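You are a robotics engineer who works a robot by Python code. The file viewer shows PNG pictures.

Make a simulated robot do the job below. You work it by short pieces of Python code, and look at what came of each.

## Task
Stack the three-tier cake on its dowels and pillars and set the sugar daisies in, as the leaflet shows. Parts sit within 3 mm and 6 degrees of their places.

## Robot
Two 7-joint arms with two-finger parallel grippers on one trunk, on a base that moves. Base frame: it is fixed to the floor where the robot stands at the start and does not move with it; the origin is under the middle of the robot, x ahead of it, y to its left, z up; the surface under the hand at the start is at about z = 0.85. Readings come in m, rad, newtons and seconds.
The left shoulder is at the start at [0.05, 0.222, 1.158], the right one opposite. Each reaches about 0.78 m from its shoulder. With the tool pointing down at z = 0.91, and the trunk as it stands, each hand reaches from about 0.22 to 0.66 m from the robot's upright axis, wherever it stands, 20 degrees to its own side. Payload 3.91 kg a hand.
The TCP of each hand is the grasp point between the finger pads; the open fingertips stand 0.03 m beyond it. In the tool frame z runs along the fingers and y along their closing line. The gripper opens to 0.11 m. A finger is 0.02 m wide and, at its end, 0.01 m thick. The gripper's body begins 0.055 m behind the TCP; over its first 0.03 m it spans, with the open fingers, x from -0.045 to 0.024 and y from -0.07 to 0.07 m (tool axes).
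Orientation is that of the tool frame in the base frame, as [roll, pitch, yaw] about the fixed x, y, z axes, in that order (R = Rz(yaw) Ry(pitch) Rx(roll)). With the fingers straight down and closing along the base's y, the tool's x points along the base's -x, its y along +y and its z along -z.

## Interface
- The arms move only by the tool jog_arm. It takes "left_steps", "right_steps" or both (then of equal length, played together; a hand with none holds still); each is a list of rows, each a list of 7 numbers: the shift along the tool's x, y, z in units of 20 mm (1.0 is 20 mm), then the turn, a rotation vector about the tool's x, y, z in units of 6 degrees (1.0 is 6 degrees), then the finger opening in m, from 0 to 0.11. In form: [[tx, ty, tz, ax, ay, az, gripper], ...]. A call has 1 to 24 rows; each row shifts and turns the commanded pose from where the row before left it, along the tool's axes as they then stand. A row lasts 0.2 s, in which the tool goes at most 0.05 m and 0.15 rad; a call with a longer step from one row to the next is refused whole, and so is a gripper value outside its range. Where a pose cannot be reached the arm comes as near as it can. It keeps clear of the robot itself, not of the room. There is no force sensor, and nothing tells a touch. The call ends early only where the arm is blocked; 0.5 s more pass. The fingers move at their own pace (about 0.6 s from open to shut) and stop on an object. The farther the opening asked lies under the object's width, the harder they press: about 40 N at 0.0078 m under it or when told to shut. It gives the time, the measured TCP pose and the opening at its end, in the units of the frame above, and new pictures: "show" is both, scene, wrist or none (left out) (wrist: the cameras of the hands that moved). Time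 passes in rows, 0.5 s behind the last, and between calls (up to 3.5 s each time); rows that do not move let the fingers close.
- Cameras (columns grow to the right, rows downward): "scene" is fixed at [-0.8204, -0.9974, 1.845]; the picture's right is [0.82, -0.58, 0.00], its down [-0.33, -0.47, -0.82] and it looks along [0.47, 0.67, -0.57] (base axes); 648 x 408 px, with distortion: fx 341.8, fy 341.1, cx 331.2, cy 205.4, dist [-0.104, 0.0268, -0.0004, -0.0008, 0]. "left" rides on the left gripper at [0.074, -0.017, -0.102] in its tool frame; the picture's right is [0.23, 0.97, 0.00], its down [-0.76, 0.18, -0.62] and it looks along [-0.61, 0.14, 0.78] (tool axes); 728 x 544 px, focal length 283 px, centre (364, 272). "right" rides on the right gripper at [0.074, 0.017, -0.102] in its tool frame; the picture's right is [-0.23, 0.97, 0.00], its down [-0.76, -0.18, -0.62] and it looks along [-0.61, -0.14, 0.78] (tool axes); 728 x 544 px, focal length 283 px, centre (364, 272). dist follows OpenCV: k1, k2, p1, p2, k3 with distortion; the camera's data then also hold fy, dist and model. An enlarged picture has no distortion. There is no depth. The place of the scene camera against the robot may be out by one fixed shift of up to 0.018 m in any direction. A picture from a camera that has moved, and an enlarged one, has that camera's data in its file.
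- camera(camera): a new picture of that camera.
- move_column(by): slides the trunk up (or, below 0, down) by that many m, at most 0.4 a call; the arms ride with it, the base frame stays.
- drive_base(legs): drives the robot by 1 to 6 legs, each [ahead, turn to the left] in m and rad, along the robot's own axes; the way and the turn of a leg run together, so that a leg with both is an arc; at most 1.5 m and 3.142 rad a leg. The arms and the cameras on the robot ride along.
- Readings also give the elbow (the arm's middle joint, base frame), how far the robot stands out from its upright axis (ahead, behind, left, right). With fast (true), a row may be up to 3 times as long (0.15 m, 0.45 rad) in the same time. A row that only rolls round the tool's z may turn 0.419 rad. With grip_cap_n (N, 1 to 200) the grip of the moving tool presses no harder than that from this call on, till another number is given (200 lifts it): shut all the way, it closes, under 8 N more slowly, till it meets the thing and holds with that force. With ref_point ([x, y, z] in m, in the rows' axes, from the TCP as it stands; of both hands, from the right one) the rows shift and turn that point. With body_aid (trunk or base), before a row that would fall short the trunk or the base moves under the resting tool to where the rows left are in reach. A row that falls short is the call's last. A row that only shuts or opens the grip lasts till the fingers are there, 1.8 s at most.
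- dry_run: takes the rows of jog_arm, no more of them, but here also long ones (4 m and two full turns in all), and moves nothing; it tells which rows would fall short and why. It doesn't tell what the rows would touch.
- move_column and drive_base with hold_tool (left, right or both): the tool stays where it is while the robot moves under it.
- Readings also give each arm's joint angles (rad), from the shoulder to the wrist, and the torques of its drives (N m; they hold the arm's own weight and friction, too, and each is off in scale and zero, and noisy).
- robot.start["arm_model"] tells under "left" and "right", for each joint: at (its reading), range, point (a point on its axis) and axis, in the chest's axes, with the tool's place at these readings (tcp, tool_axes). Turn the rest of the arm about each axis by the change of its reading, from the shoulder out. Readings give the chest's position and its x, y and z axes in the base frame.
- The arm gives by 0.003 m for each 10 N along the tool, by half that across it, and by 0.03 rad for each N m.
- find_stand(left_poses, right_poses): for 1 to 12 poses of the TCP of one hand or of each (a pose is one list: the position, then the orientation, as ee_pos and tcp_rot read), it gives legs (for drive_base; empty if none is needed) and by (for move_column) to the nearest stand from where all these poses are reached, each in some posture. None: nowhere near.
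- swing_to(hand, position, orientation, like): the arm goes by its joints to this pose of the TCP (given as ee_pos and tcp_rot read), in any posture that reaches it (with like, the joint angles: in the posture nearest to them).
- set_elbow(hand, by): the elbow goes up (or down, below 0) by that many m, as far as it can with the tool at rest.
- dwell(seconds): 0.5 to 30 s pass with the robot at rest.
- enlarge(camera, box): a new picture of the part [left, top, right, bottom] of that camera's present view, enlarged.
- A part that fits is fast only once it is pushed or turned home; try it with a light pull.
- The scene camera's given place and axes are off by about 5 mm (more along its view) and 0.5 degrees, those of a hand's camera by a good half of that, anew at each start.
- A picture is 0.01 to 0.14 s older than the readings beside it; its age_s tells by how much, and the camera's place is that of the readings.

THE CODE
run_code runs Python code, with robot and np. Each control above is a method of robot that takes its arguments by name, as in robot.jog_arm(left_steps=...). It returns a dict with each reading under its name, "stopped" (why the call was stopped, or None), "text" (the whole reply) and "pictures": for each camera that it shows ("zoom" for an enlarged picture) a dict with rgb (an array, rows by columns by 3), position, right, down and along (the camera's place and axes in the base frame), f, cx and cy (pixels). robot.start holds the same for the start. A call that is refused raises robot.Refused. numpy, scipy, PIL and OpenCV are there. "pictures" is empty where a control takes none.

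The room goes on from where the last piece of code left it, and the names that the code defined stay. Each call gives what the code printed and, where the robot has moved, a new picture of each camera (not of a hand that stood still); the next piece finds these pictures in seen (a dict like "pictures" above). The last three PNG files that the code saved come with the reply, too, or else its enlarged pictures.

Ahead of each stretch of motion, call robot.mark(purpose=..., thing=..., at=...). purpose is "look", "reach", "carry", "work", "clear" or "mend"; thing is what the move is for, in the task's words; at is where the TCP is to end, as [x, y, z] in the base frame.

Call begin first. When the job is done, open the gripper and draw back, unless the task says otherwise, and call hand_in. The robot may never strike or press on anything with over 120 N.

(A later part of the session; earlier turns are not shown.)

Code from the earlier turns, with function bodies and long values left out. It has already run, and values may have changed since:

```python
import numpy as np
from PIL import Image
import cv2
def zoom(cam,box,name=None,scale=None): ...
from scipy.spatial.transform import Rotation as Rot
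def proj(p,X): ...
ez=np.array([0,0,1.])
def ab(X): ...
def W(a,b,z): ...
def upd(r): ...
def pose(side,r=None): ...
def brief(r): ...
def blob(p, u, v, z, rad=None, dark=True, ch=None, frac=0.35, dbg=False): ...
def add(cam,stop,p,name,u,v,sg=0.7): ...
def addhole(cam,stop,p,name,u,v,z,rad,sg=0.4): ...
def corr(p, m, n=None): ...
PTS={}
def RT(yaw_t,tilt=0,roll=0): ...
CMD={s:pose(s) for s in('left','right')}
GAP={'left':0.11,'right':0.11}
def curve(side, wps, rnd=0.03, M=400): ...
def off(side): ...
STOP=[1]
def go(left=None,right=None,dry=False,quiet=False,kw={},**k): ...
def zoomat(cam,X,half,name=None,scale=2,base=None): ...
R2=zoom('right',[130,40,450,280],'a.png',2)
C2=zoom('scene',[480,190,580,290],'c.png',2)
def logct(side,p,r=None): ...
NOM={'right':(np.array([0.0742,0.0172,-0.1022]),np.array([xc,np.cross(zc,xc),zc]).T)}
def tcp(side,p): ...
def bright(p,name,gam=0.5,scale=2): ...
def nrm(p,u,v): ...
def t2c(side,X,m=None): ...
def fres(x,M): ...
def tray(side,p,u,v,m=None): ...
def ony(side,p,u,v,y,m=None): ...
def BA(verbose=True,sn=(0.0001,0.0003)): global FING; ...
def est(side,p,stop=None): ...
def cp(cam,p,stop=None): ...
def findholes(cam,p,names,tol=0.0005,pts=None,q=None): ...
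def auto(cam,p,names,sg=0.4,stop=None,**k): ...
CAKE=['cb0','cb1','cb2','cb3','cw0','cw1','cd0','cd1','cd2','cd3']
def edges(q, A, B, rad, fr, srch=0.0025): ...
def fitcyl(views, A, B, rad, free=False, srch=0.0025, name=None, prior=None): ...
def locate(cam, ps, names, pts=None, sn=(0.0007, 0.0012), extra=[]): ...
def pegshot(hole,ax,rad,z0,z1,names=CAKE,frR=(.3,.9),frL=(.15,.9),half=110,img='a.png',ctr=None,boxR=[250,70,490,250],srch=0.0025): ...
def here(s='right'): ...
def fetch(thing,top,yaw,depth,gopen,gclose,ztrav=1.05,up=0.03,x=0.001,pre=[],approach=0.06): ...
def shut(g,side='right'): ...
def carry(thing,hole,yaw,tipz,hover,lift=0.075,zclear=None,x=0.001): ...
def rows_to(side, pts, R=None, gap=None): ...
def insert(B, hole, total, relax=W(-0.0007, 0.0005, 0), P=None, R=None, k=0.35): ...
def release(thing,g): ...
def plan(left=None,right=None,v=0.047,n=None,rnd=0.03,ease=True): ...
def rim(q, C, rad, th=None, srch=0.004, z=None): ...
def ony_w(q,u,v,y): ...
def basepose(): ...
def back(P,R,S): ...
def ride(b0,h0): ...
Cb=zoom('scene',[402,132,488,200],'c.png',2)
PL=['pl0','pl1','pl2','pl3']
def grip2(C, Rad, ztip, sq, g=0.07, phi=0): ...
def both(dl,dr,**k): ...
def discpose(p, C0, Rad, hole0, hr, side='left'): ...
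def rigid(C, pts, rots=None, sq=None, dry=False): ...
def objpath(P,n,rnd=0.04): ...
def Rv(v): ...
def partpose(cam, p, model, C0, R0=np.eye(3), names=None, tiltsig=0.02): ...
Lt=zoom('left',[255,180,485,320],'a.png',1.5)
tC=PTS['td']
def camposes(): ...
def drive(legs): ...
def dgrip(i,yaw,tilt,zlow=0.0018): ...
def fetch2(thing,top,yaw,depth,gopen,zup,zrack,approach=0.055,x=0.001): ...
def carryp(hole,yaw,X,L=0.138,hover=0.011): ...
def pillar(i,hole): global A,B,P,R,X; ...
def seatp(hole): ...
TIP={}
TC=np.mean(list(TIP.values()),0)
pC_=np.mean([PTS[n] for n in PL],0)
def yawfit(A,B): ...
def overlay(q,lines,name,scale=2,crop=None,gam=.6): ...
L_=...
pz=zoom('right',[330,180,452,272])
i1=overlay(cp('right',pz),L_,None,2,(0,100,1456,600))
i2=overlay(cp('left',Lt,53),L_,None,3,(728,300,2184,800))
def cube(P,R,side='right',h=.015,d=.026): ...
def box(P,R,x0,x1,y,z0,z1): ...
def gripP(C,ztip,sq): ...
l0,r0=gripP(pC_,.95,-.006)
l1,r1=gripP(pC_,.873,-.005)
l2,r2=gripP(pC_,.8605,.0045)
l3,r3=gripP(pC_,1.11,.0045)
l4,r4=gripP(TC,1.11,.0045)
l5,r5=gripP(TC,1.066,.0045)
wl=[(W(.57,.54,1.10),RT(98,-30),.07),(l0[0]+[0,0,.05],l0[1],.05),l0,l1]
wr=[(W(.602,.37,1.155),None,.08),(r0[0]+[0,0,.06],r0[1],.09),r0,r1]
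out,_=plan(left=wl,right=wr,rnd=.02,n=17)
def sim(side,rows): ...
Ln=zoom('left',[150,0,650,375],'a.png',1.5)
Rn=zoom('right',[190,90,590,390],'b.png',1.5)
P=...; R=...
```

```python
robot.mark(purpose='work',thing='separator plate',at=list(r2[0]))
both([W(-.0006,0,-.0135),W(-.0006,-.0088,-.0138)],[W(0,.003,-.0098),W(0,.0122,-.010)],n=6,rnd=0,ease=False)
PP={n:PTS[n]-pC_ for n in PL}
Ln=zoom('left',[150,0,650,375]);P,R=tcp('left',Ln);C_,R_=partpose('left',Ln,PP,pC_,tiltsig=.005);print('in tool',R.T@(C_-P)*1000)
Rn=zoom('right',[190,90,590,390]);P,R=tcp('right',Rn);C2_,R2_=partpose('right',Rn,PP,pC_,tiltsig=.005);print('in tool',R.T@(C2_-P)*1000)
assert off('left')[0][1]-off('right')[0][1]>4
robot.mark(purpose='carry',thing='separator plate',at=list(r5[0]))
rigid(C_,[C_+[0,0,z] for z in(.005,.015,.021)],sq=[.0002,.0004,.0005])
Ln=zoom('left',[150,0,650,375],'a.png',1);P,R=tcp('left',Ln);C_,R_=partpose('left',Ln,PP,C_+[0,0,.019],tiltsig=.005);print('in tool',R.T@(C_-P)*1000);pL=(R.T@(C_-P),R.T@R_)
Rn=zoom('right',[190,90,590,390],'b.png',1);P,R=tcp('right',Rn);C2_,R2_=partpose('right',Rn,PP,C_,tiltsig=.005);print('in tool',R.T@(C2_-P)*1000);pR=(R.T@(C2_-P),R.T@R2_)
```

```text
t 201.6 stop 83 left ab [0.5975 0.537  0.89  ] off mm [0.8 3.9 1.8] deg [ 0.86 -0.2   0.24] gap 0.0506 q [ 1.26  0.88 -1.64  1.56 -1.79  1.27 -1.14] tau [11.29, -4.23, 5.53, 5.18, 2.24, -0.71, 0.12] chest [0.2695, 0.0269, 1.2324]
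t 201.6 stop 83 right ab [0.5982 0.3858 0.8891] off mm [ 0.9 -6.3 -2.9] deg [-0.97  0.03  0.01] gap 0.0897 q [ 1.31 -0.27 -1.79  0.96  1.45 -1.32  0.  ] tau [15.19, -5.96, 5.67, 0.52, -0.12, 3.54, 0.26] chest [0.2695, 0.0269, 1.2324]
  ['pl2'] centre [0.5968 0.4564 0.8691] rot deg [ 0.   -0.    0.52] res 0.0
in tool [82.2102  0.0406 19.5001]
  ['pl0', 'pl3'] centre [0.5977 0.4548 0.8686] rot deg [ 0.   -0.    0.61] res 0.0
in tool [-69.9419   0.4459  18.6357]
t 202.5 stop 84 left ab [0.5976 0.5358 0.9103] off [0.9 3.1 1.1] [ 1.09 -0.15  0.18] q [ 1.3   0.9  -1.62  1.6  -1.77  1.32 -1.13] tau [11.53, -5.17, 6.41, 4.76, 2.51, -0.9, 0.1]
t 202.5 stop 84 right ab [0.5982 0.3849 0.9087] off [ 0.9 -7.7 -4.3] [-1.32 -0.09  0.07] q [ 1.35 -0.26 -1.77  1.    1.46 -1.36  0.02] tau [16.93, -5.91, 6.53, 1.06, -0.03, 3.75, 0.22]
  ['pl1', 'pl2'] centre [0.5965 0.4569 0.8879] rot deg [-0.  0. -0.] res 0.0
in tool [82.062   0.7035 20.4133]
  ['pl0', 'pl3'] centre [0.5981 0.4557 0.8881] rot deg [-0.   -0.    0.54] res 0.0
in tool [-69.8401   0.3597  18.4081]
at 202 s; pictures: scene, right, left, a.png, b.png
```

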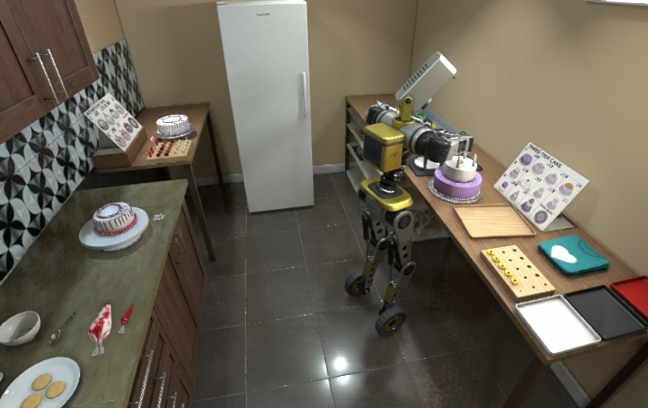

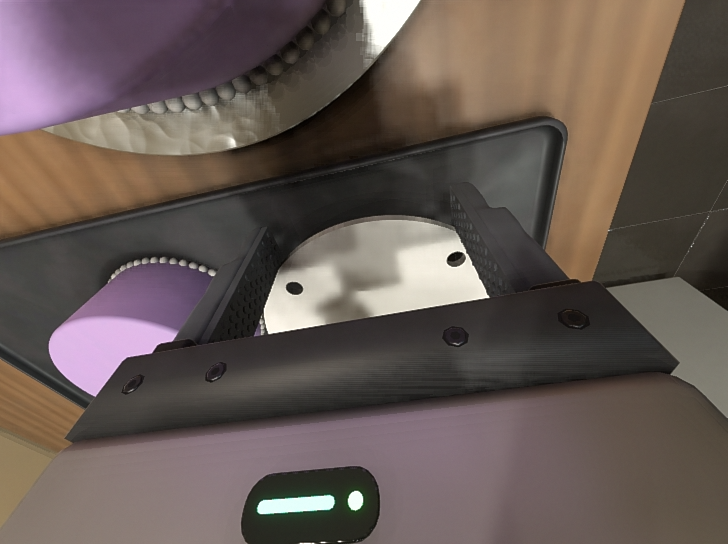

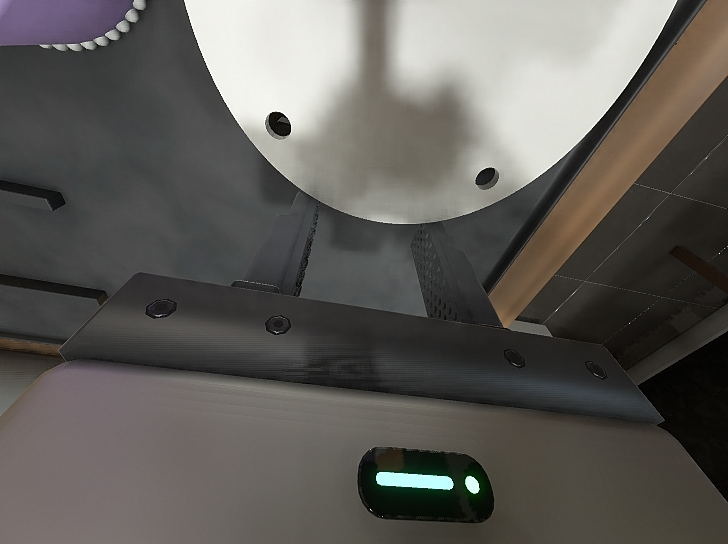

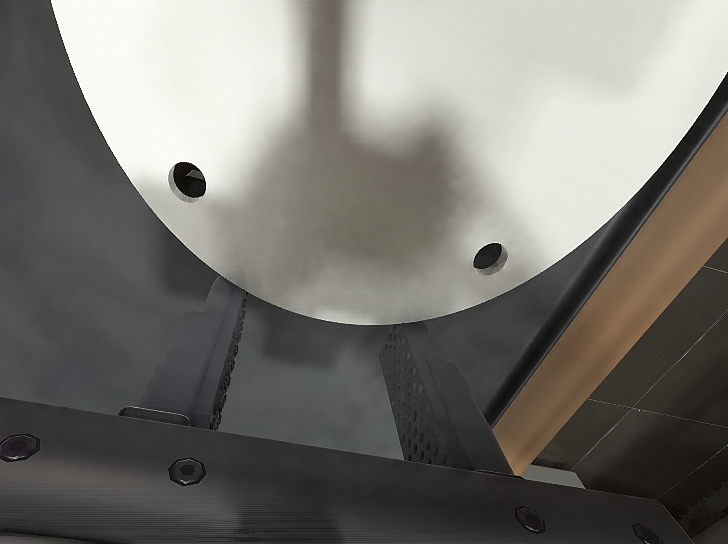

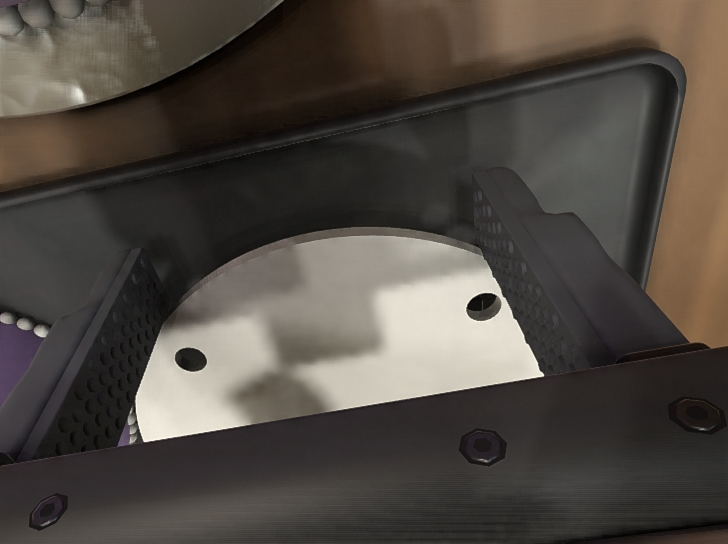

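```python
import inspect
from PIL import Image
ps={c:robot.camera(camera=c)['pictures'][c] for c in ('scene','left','right')}
for c in ps: Image.fromarray(ps[c]['rgb']).save('now_%s.png'%c)
print(ab(here('left')),ab(here('right')),ab(C_))
for c in ('left','right'):
    partpose(c,ps[c],PP,C_)
```

```text
[0.5967 0.5326 0.9092] [0.5973 0.3926 0.913 ] [0.5965 0.4569 0.8879]
  ['pl1', 'pl2'] centre [0.5972 0.457  0.8888] rot deg [ 0.   -0.    0.42] res 0.0
  ['pl0', 'pl3'] centre [0.598  0.4556 0.8882] rot deg [-0.   -0.    0.54] res 0.0
at 202 s; pictures: now_scene.png, now_left.png, now_right.png
```

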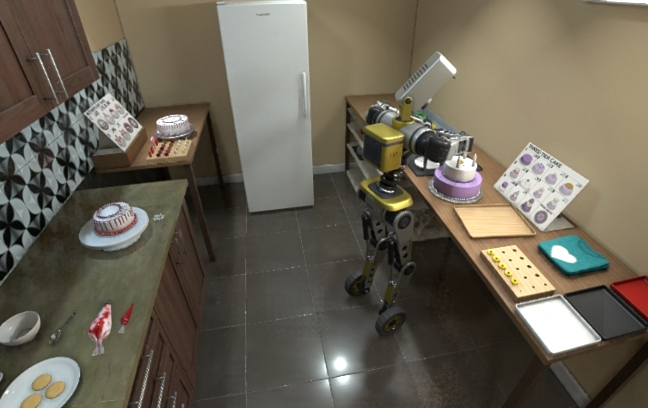

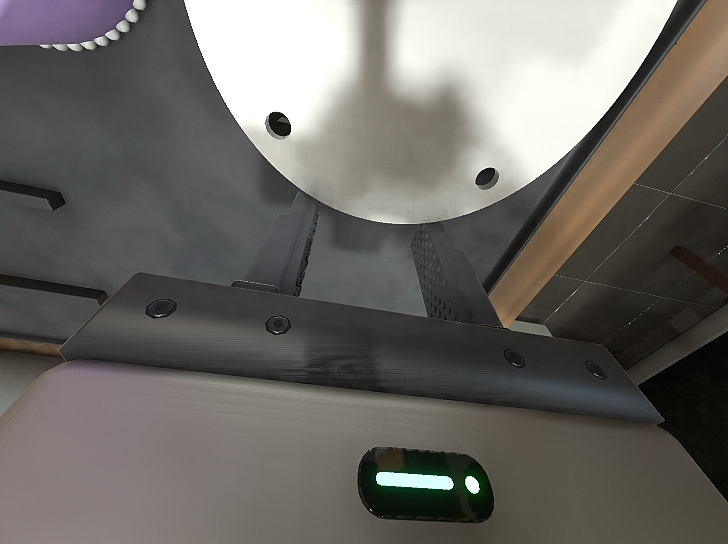

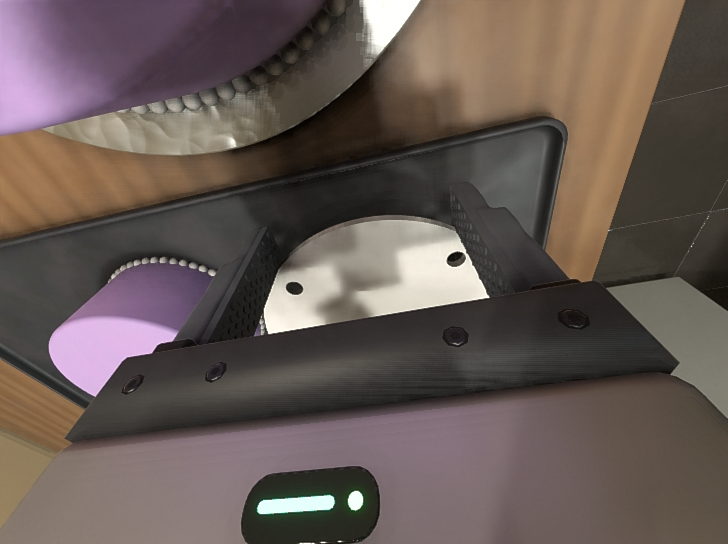

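```python
C0=W(0.5976,0.4563,0.8885)
goal=W(0.6459,0.1889,1.098)
pts,u=objpath([C0,W(0.5976,0.4563,1.128),W(0.6459,0.1889,1.128),goal],24,0.035)
for X in pts: print(ab(X))
rigid(C0,pts,dry=True)
robot.mark(purpose='carry',thing='white plate',at=[float(x) for x in goal+here('right')-C0])
rigid(C0,pts)
```

```text
[0.5976 0.4563 0.8965]
[0.5976 0.4563 0.9126]
[0.5976 0.4563 0.9353]
[0.5976 0.4563 0.9621]
[0.5976 0.4563 0.9888]
[0.5976 0.4563 1.0156]
[0.5976 0.4563 1.0423]
[0.5976 0.4563 1.0691]
[0.5976 0.4563 1.0958]
[0.5987 0.4502 1.1164]
[0.6016 0.434  1.1267]
[0.6062 0.409  1.128 ]
[0.6109 0.3826 1.128 ]
[0.6157 0.3563 1.128 ]
[0.6204 0.33   1.128 ]
[0.6252 0.3037 1.128 ]
[0.6299 0.2773 1.128 ]
[0.6347 0.251  1.128 ]
[0.6394 0.2247 1.128 ]
[0.643  0.2049 1.1245]
[0.6448 0.1948 1.1161]
[0.6456 0.1906 1.107 ]
[0.6458 0.1893 1.1003]
[0.6459 0.1889 1.098 ]
24 every row is in reach
t 207.6 stop 85 left ab [0.6465 0.2692 1.1176] off [ 1.5  3.9 -1.1] [1.38 0.09 0.01] q [ 1.69  0.24 -1.48  1.55 -1.47  1.71 -0.55] tau [13.54, -6.04, 9.23, 1.06, 1.49, -2.99, 0.37]
t 207.6 stop 85 right ab [0.6458 0.1184 1.1183] off [ 0.2 -6.8 -4.2] [-1.43 -0.02 -0.28] q [ 1.67  0.7  -1.43  1.96  1.72 -1.76  0.02] tau [14.09, -5.51, 6.46, -0.13, 0.36, 5.03, -0.03]
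at 208 s; pictures: scene, right, left
```

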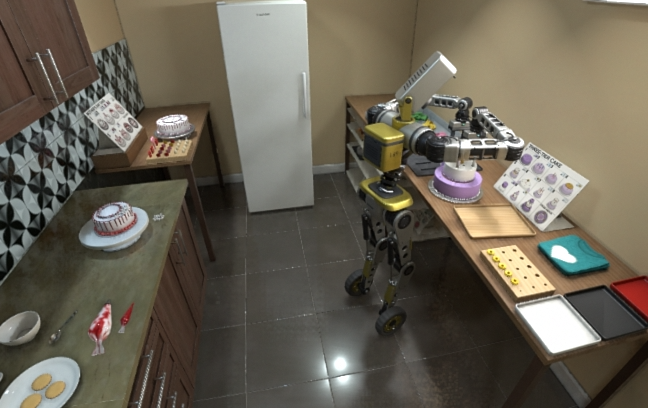

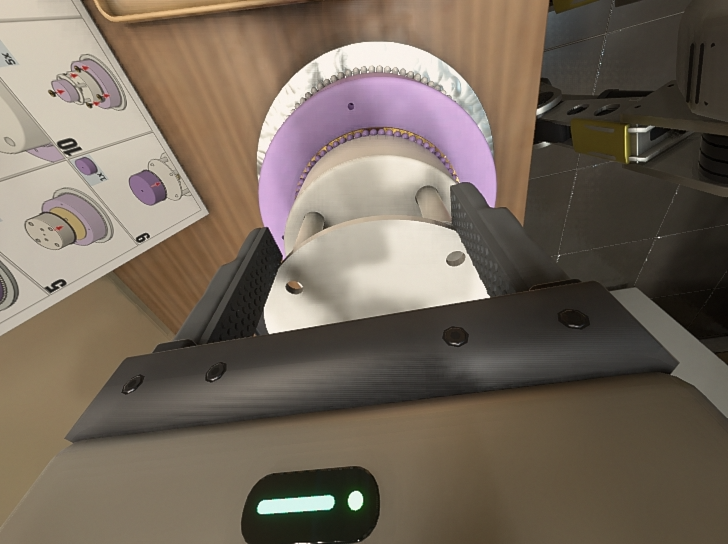

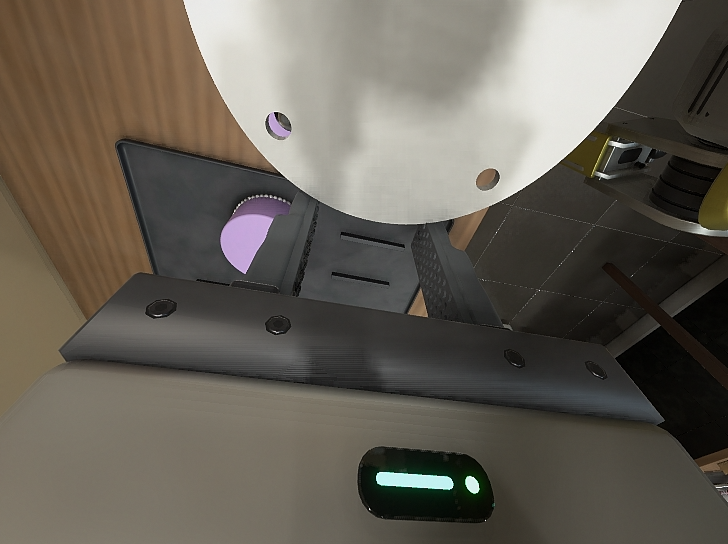

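```python
P85=dict(seen)
for c in ('left','right'):
    t_=tcp(c,seen[c]);pp=pL if c=='left' else pR
    print(c,'tcp',ab(t_[0]),'plate from grip',ab(t_[0]+t_[1]@pp[0]))
zoom('right',[250,130,510,320],'z1.png',4)
```

```text
left tcp [0.6466 0.27   1.1193] plate from grip [0.6457 0.1885 1.097 ]
right tcp [0.6462 0.1192 1.1177] plate from grip [0.6462 0.1886 1.0975]
at 208 s; pictures: none, as the robot has not moved
```

```python
pr=zoom('right',[250,80,510,320],'z1.png',4)
print(CAKE, [k for k in PTS])
for c in ('left','right'):
    partpose(c,P85[c],PP,goal)
qr,=locate('right',[pr],['cd3','cd2'])
Cr,Rr=partpose('right',pr,PP,goal)
def circ(C,r,n=60): return [C+r*np.array([np.cos(t),np.sin(t),0]) for t in np.linspace(0,2*np.pi,n)]
lines=[]
for k in '0123':
    T=TIP[k]
    lines+=[(circ(T-[0,0,0.0131],0.007),(255,0,0)),(circ(np.r_[T[:2],1.0161],0.007),(255,0,0)),(circ(T,0.004),(0,255,0))]
lines+=[(circ(W(0.6458,0.1892,1.0161),0.0825,200),(0,0,255)),(circ(W(0.6468,0.190,0.942),0.127,200),(0,0,255))]
overlay(qr,lines,'z2.png',2,gam=.8)
```

```text
['cb0', 'cb1', 'cb2', 'cb3', 'cw0', 'cw1', 'cd0', 'cd1', 'cd2', 'cd3'] ['cb0', 'cb1', 'cb2', 'cb3', 'cd0', 'cd1', 'cd2', 'cd3', 'cw0', 'cw1', 'kc0', 'md', 'mp0', 'mp1', 'mp2', 'mp3', 'mw0', 'mw1', 'pl0', 'pl1', 'pl2', 'rb0', 'rb1', 'rb2', 'rb3', 'rd0', 'rd1', 'rd2', 'rd3', 'rd4', 'rp1', 'rp2', 'rp3', 'go0', 'go1', 'pl3', 'td', 'rd5', 'rc0', 'rc1', 'rc2', 'rc3', 'rc4', 'rc5', 'rh0', 'rh1', 'rh2', 'rh3', 'rw0', 'rw1', 'rp0', 'mp0@c', 'mp1@c', 'mp2@c', 'mp3@c', 'mw0@c', 'mw1@c', 'md@c']
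  ['pl1', 'pl2'] centre [0.6462 0.1887 1.0985] rot deg [ 0.  -0.   0.1] res 0.0
  ['pl0', 'pl3'] centre [0.6463 0.1883 1.0974] rot deg [ 0.   -0.    0.11] res 0.0
  right ['cd3'] noise [ 0.7  0.1  0.1 -0.1  0.4  0.3] rms 0.14
  ['pl0', 'pl3'] centre [0.6456 0.1886 1.0975] rot deg [ 0.   -0.    0.13] res 0.0
at 208 s; pictures: z2.png
```

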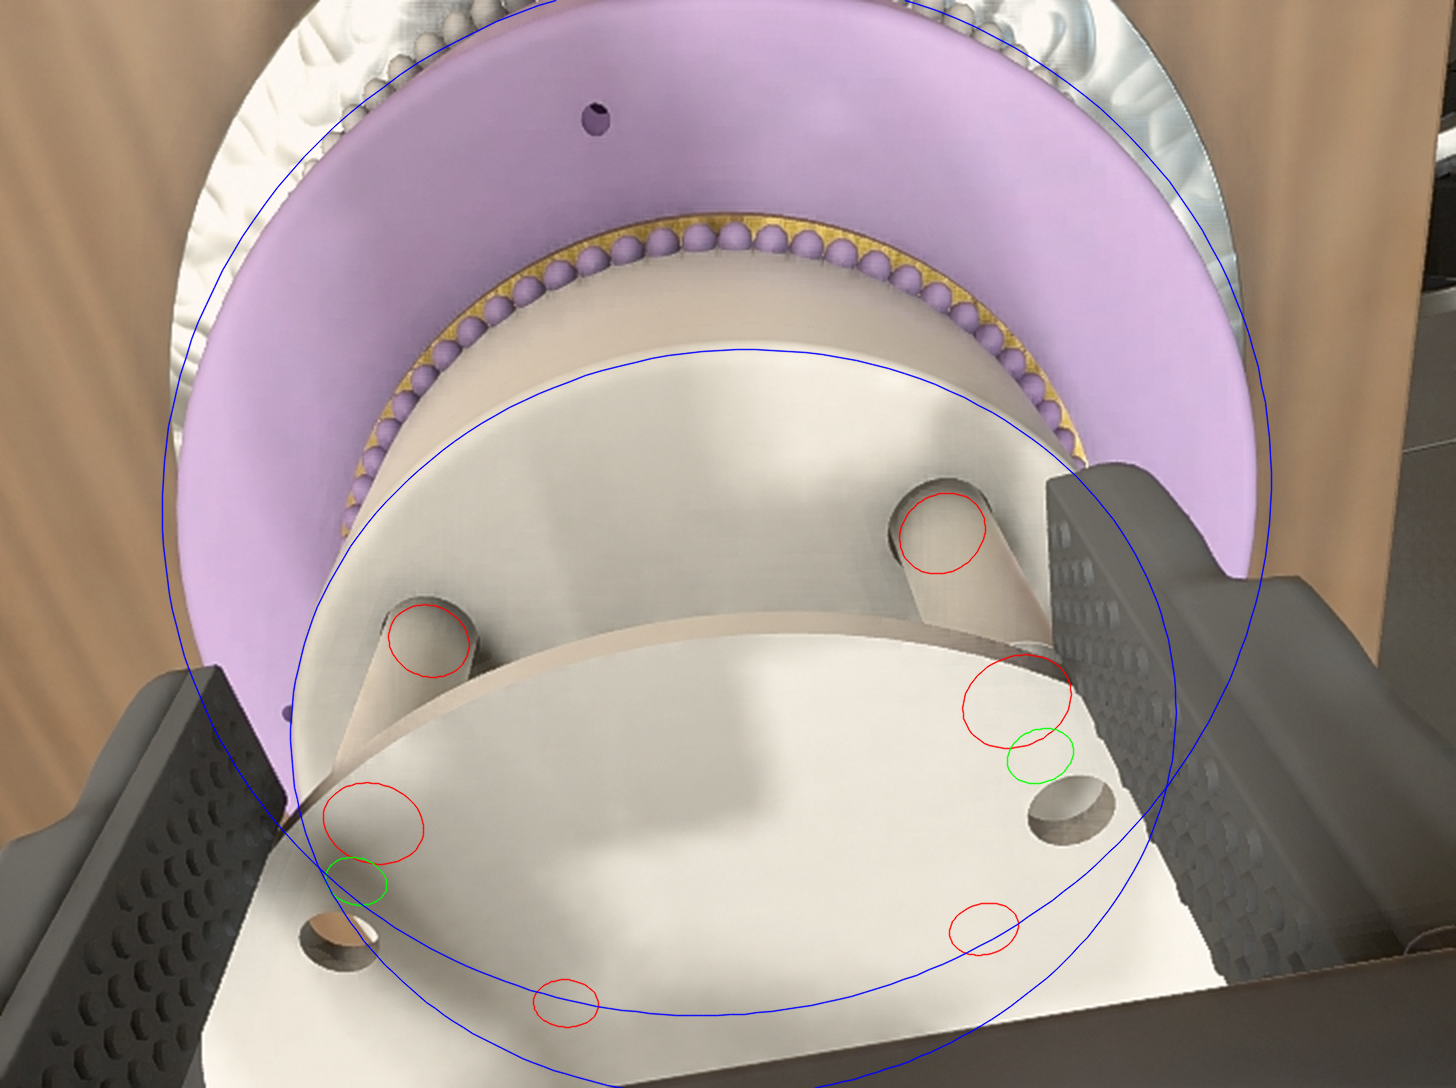

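```python
C0=W(0.6459,0.1886,1.0978)
dz=np.array([1.5,4.5,8,11,14,17,19.5,21,21.8])/1000
fr=np.array([.3,.7,1,1,1,1,1,1,1])
pts=[C0+f*W(0,0.0003,0)-d*ez for f,d in zip(fr,dz)]
rots=[f*np.radians(0.28)*ez for f in fr]
robot.mark(purpose='carry',thing='white plate',at=[float(x) for x in pts[-1]+here('right')-C0])
rigid(C0,pts,rots)
pr=zoom('right',[250,80,510,320],'z1.png',3)
pl_=zoom('left',[230,70,530,294],'z2.png',3)
Cr,Rr=partpose('right',pr,PP,pts[-1]);Cl,Rl=partpose('left',pl_,PP,pts[-1])
```

```text
t 209.7 stop 86 left ab [0.6464 0.2702 1.0981] off [1.8 4.7 1.2] [ 1.26  0.04 -0.21] q [ 1.66  0.25 -1.5   1.57 -1.5   1.68 -0.55] tau [13.72, -5.82, 8.61, 1.31, 1.21, -2.64, 0.24]
t 209.7 stop 86 right ab [0.6463 0.1189 1.0979] off [ 0.4 -6.7 -2.8] [-1.26 -0.09 -0.33] q [ 1.62  0.71 -1.45  1.98  1.67 -1.72  0.01] tau [13.68, -5.63, 6.4, 0.63, 0.32, 4.37, -0.11]
  ['pl0', 'pl3'] centre [0.6472 0.1887 1.0773] rot deg [-0.   -0.    0.34] res 0.0
  ['pl1', 'pl2'] centre [0.6458 0.1896 1.0772] rot deg [0.   0.   0.41] res 0.0
at 210 s; pictures: scene, right, left
```

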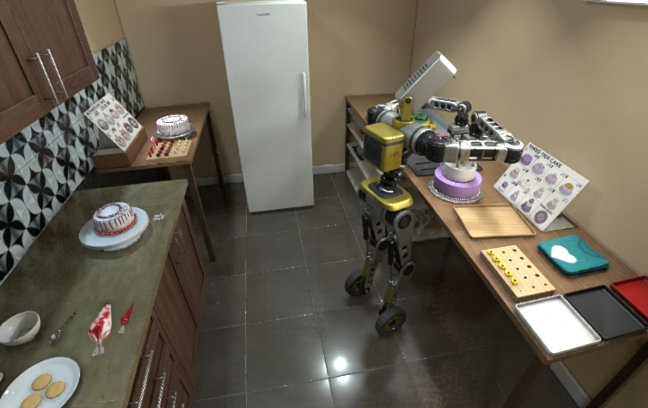

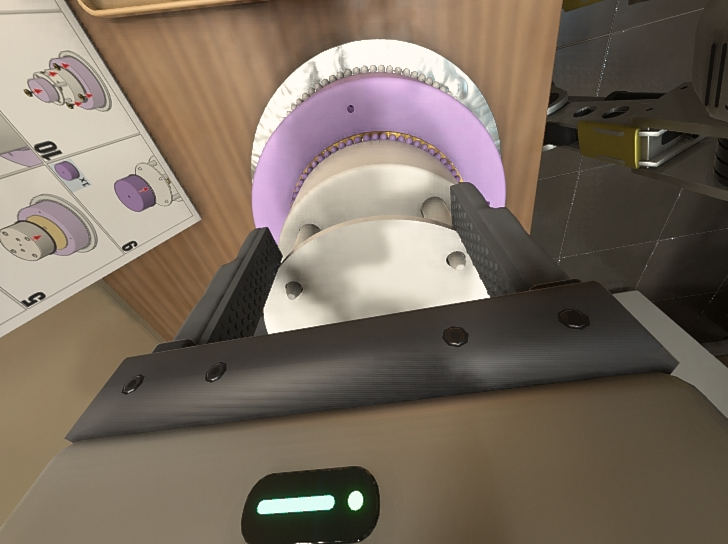

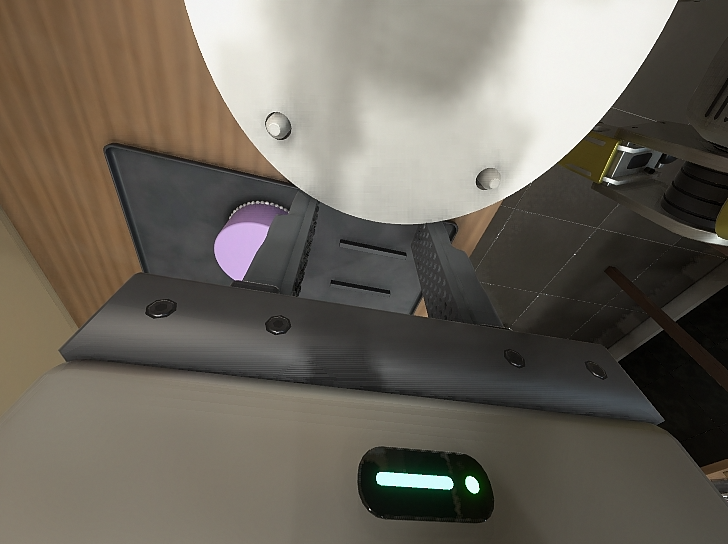

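View z1.png

```text
The path z1.png is not an absolute path, it should start with `/`. Maybe you meant /z1.png?
```

```python
import os
print(os.getcwd())
zoom('right',[0,0,220,260],'z3.png',4)
print(ab(PTS['td']),ab(tC))
```

```text
/workdir/runs/start0
[0.747  0.4446 0.9089] [0.7471 0.4447 0.9094]
at 210 s; pictures: none, as the robot has not moved
```

View /workdir/runs/start0/z1.png

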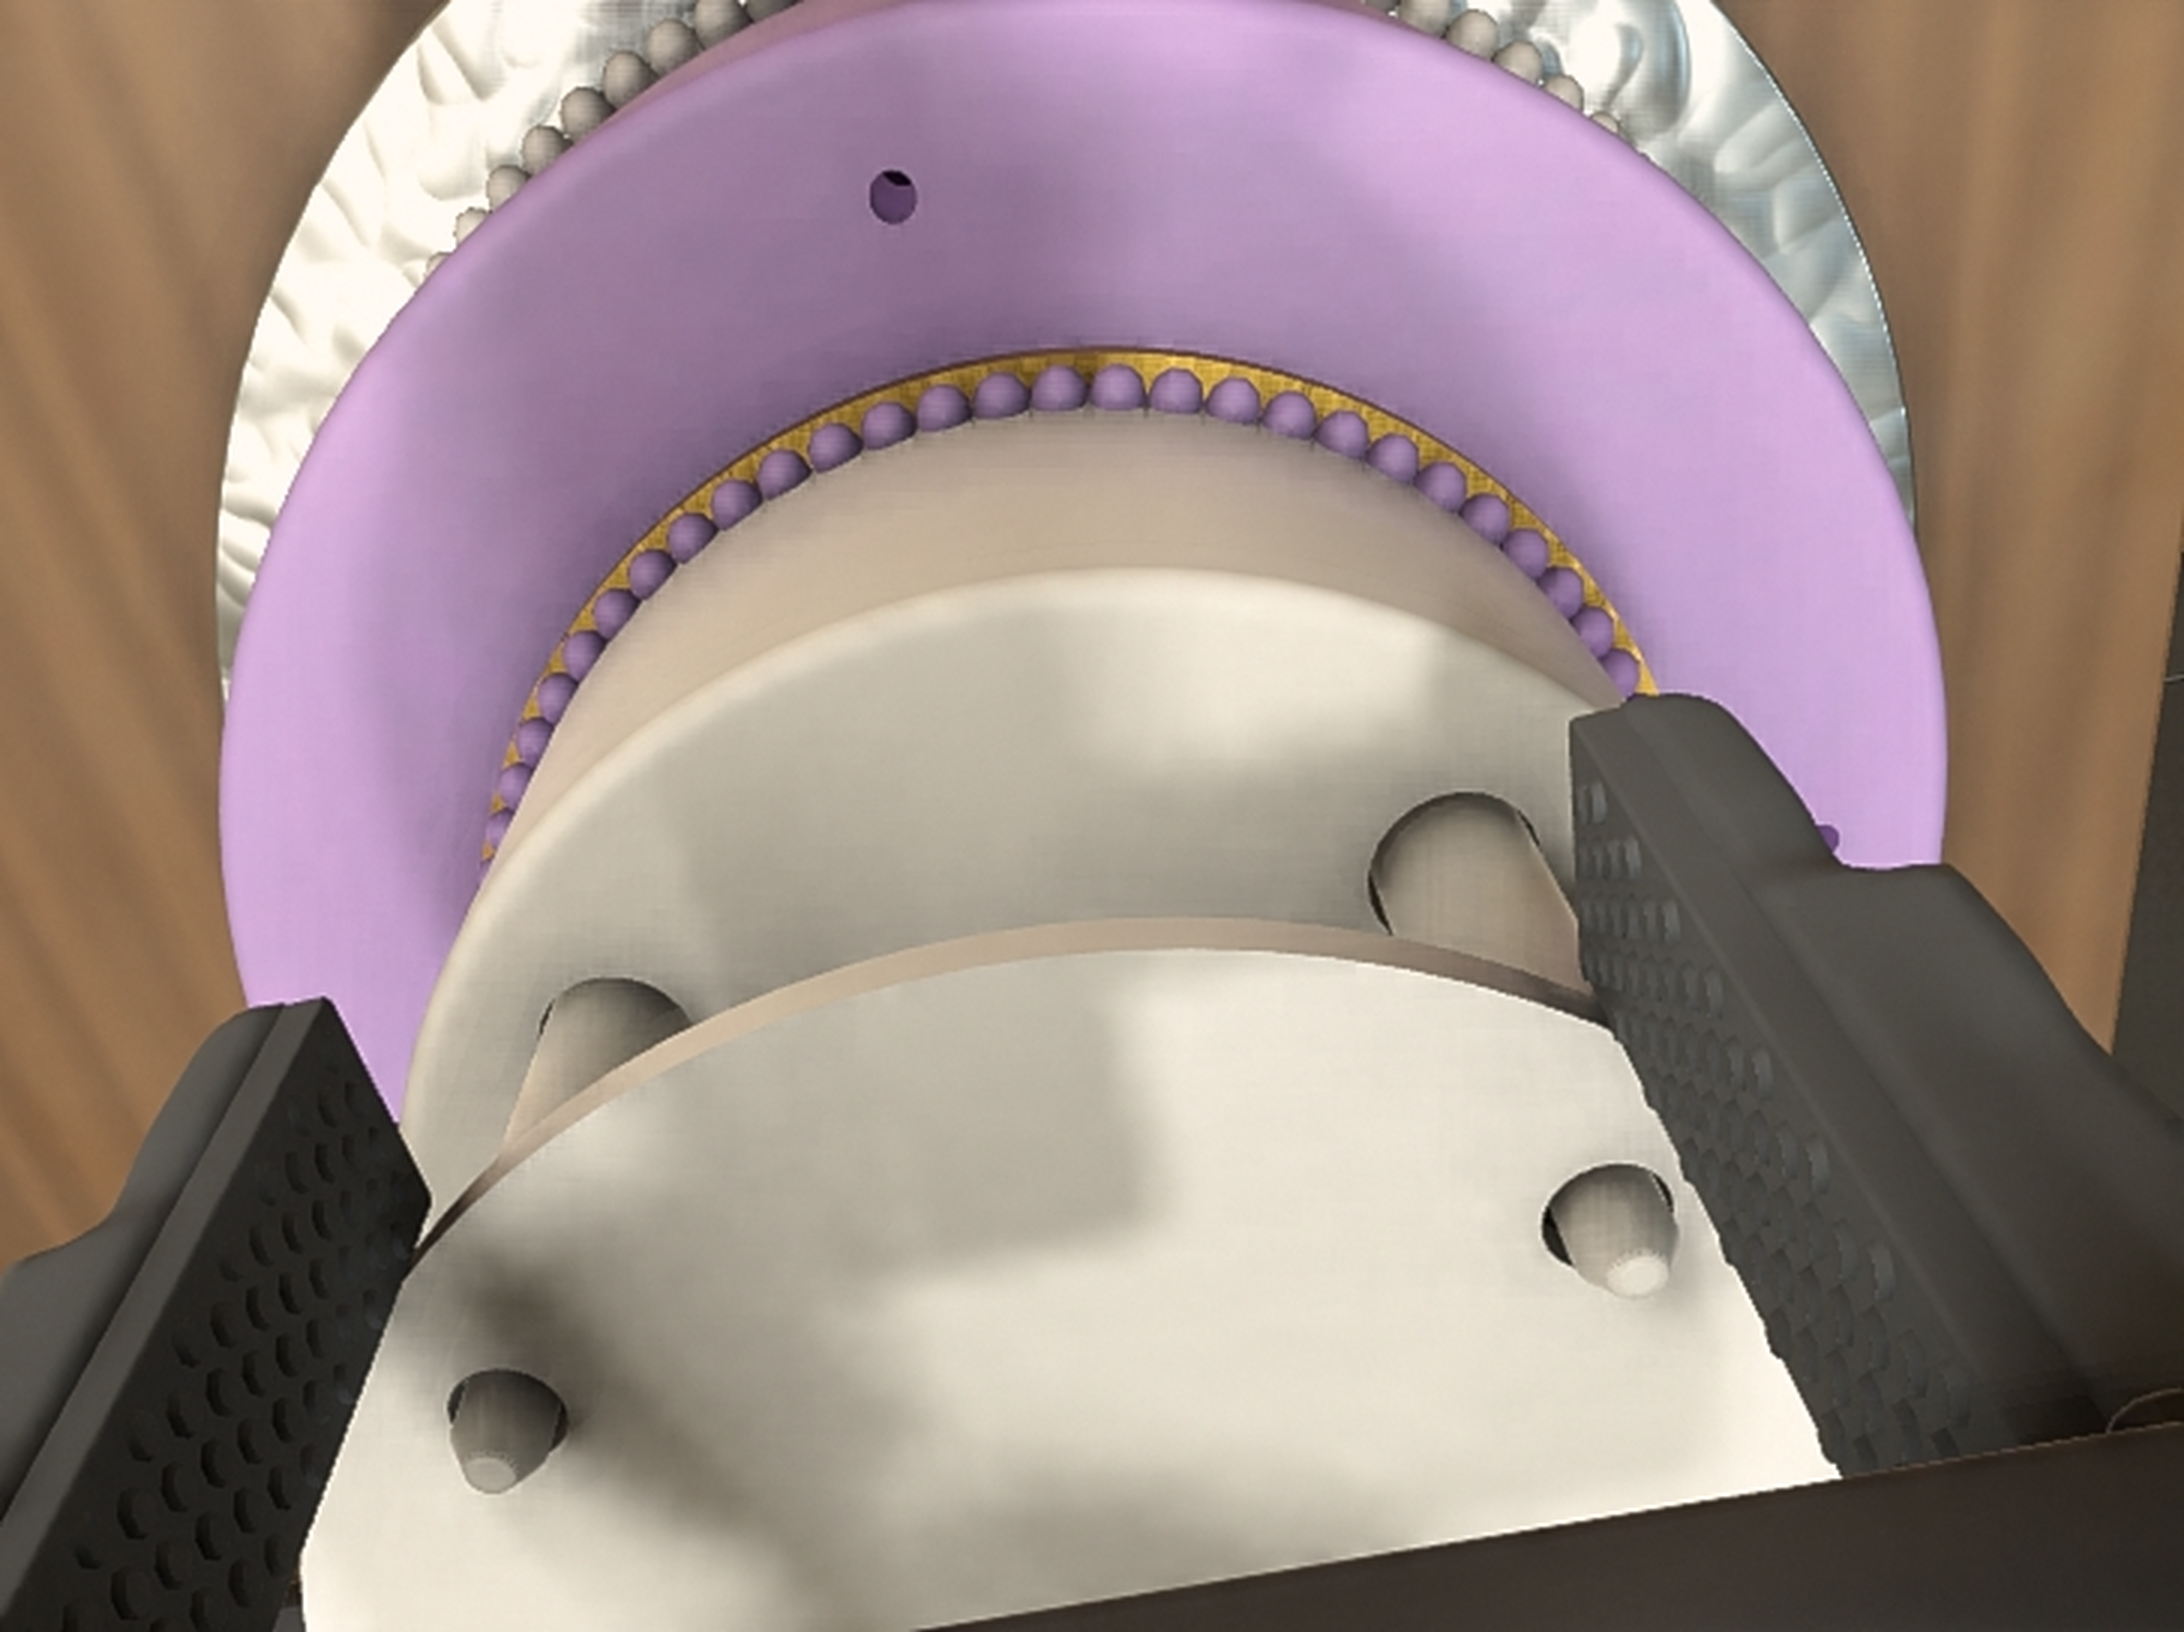

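View /workdir/runs/start0/z3.png

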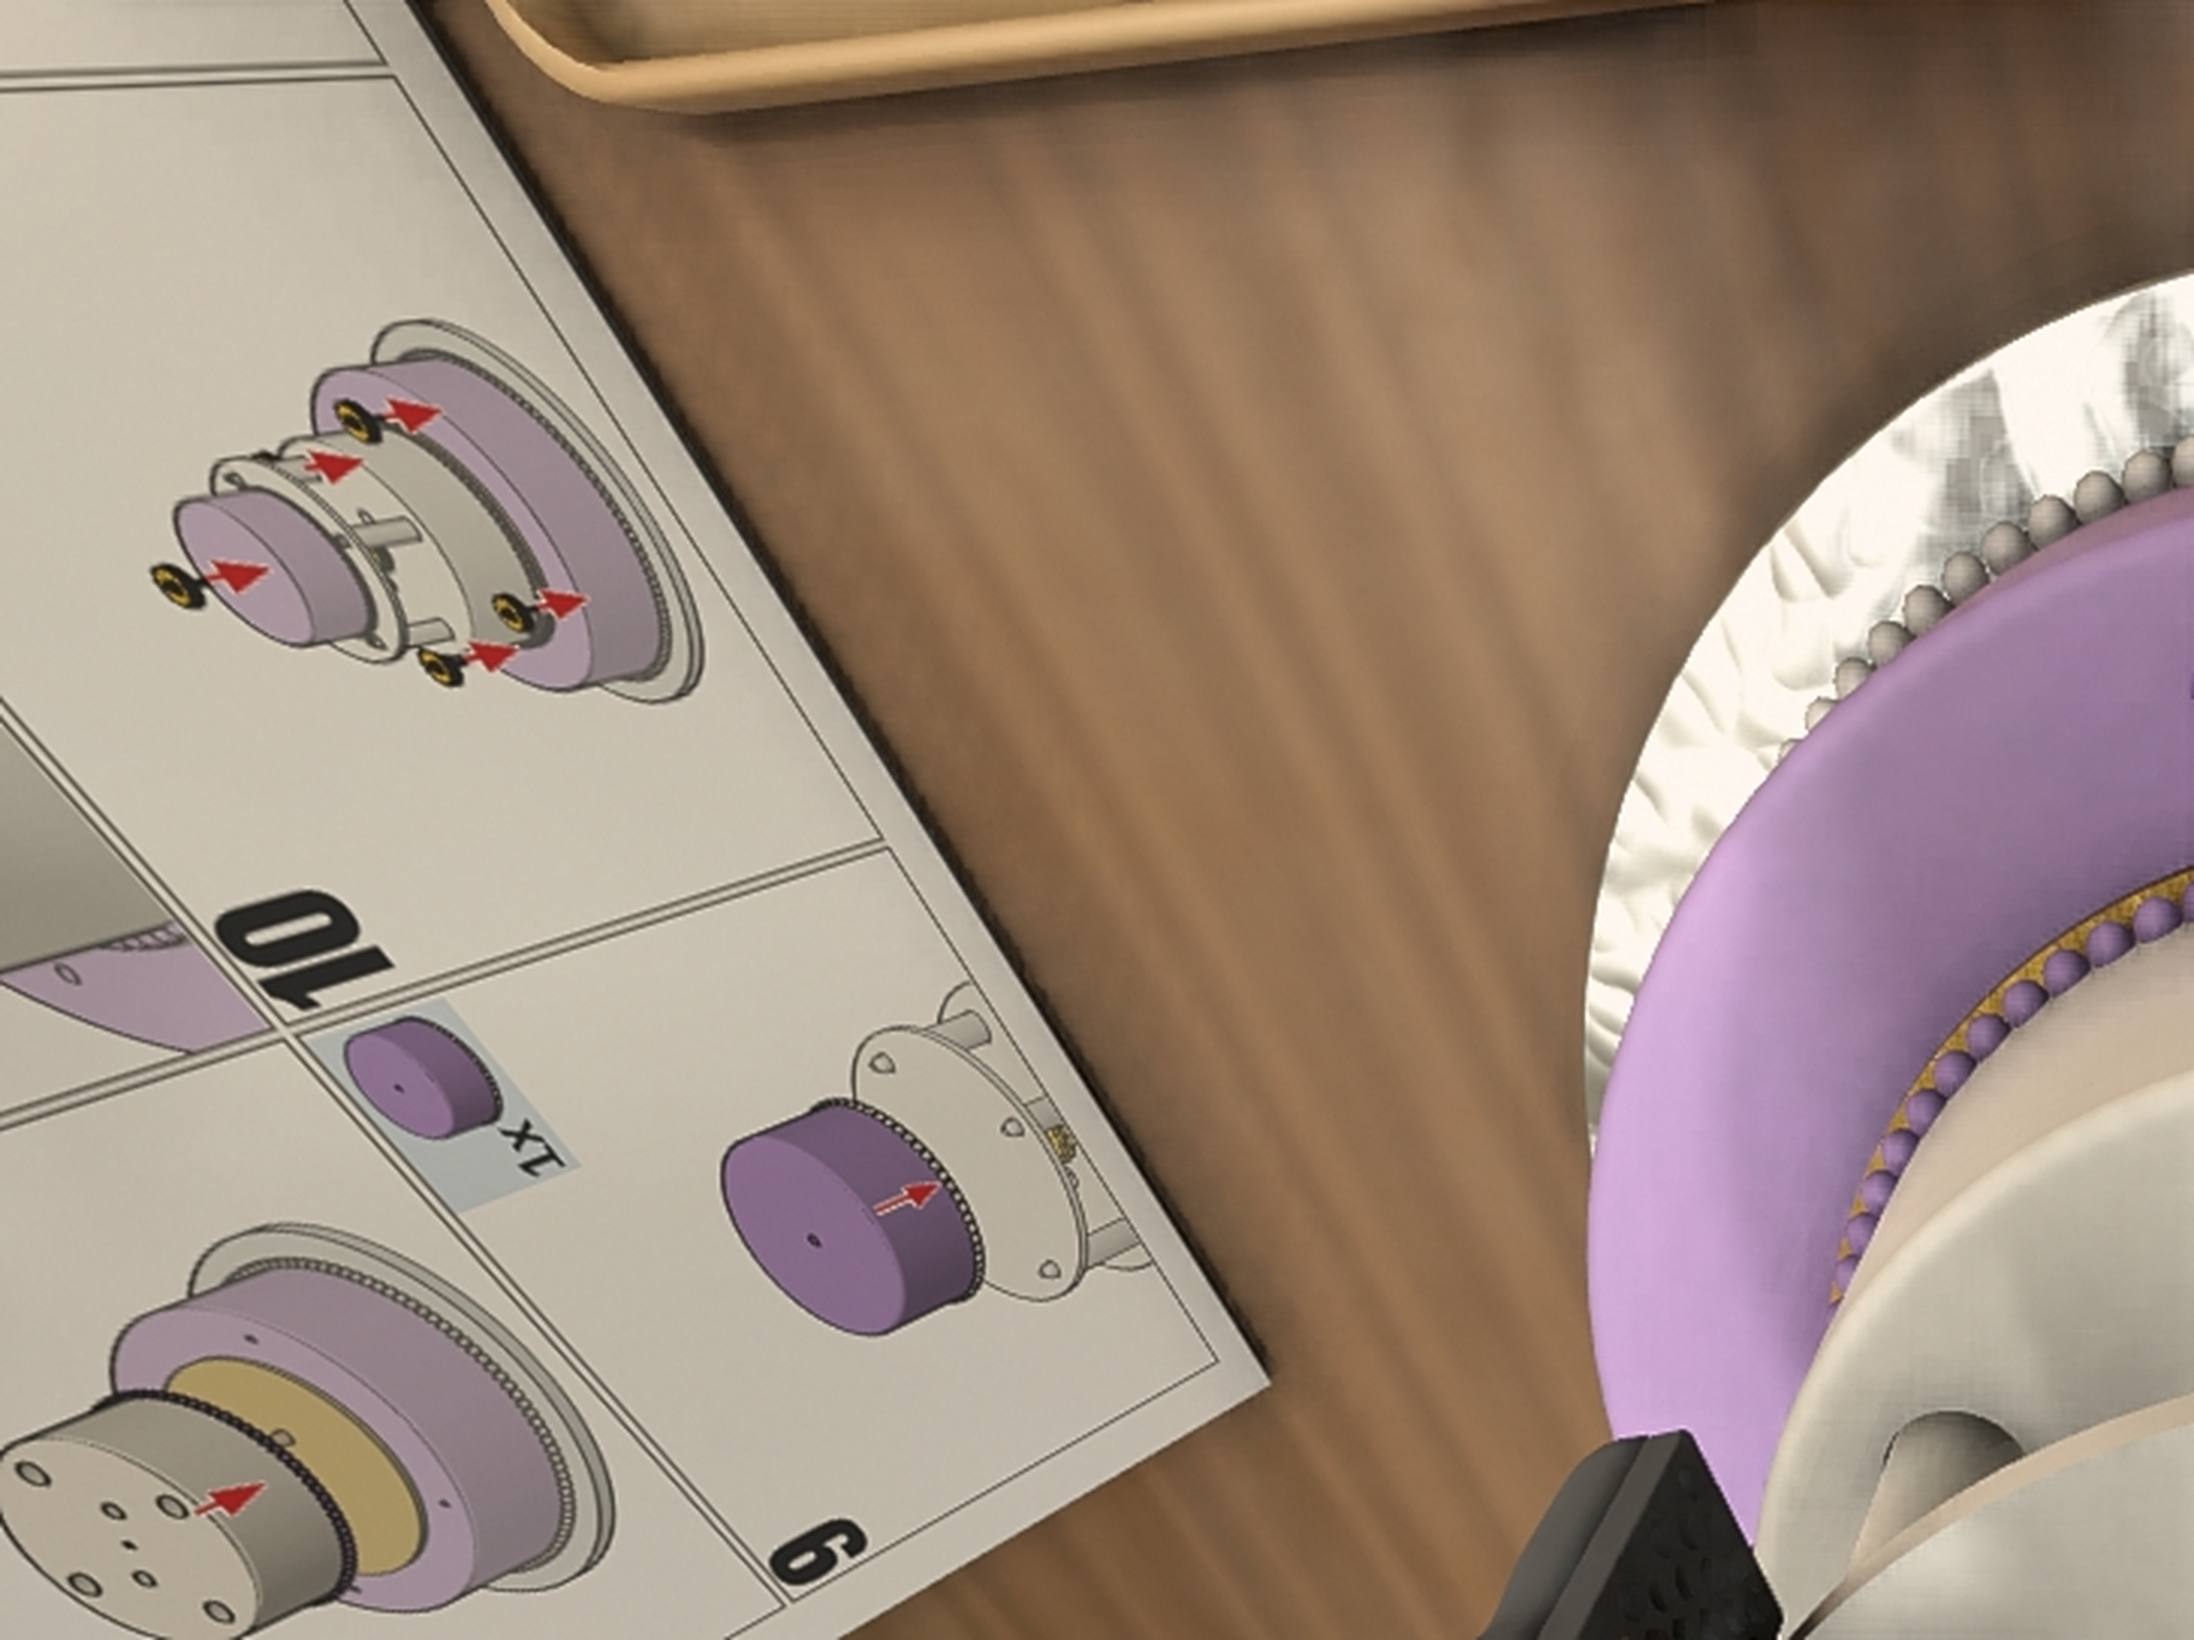

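```python
robot.mark(purpose='clear',thing='white plate',at=[float(x) for x in here('right')+W(0,-.024,.002)])
dl=[W(0,.0015,-.001),W(0,.005,-.001),W(0,.011,0),W(0,.018,.002)]
dr=[W(0,-.0021,-.001),W(0,-.007,-.001),W(0,-.015,0),W(0,-.024,.002)]
def rows2(L=None,Rr_=None,RL=None,RR=None,gL=None,gR=None,kw={}):
    out={};end={}
    for s,pts,Rn,g in(('left',L,RL,gL),('right',Rr_,RR,gR)):
        if pts is None: continue
        p,R0=CMD[s];R=R0 if Rn is None else Rn;g=GAP[s] if g is None else g;rows=[]
        for p2 in pts:
            rows.append([float(x) for x in np.r_[R0.T@(p2-p)/0.02,Rot.from_matrix(R0.T@R).as_rotvec()/np.radians(6),g]]);p,R0=p2,R
        out[s+'_steps']=rows;end[s]=(p,R0,g)
    r=upd(robot.jog_arm(**out,**kw));STOP[0]+=1
    for s,(p,R,g) in end.items(): CMD[s]=(p,R);GAP[s]=g
    if r['stopped']:
        print(r['text'])
        for s in end: CMD[s]=pose(s)
        raise RuntimeError('stopped')
    for s in end:
        o=off(s);print('t %.1f stop %d'%(r['t'],STOP[0]),s,'ab',ab(pose(s)[0]),'off',o[0].round(1),o[1].round(2),'gap',r[s+'_finger_gap'],'q',np.round(r[s+'_joint angles'],2),'tau',r[s+'_joint torques'])
    return r
r=rows2([here('left')+d for d in dl],[here('right')+d for d in dr])
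pr=zoom('right',[250,130,510,320],'z1.png',2)
pl_=zoom('left',[230,30,530,254],'z2.png',2)
```

```text
t 210.9 stop 87 left ab [0.6484 0.2813 1.1019] off [ 3.8 -2.2  3. ] [ 0.   -0.09  0.25] gap 0.0507 q [ 1.68  0.29 -1.51  1.58 -1.47  1.66 -0.57] tau [13.58, -0.56, 6.06, -0.59, 0.04, 0.02, 0.02]
t 210.9 stop 87 right ab [0.6449 0.0993 1.1012] off [-1.  -2.3 -1.5] [-0.23 -0.15 -0.04] gap 0.0899 q [ 1.66  0.79 -1.46  2.03  1.7  -1.7  -0.02] tau [12.14, -0.76, 4.39, -0.03, -0.06, 0.01, -0.06]
at 211 s; pictures: scene, right, left, z1.png, z2.png
```

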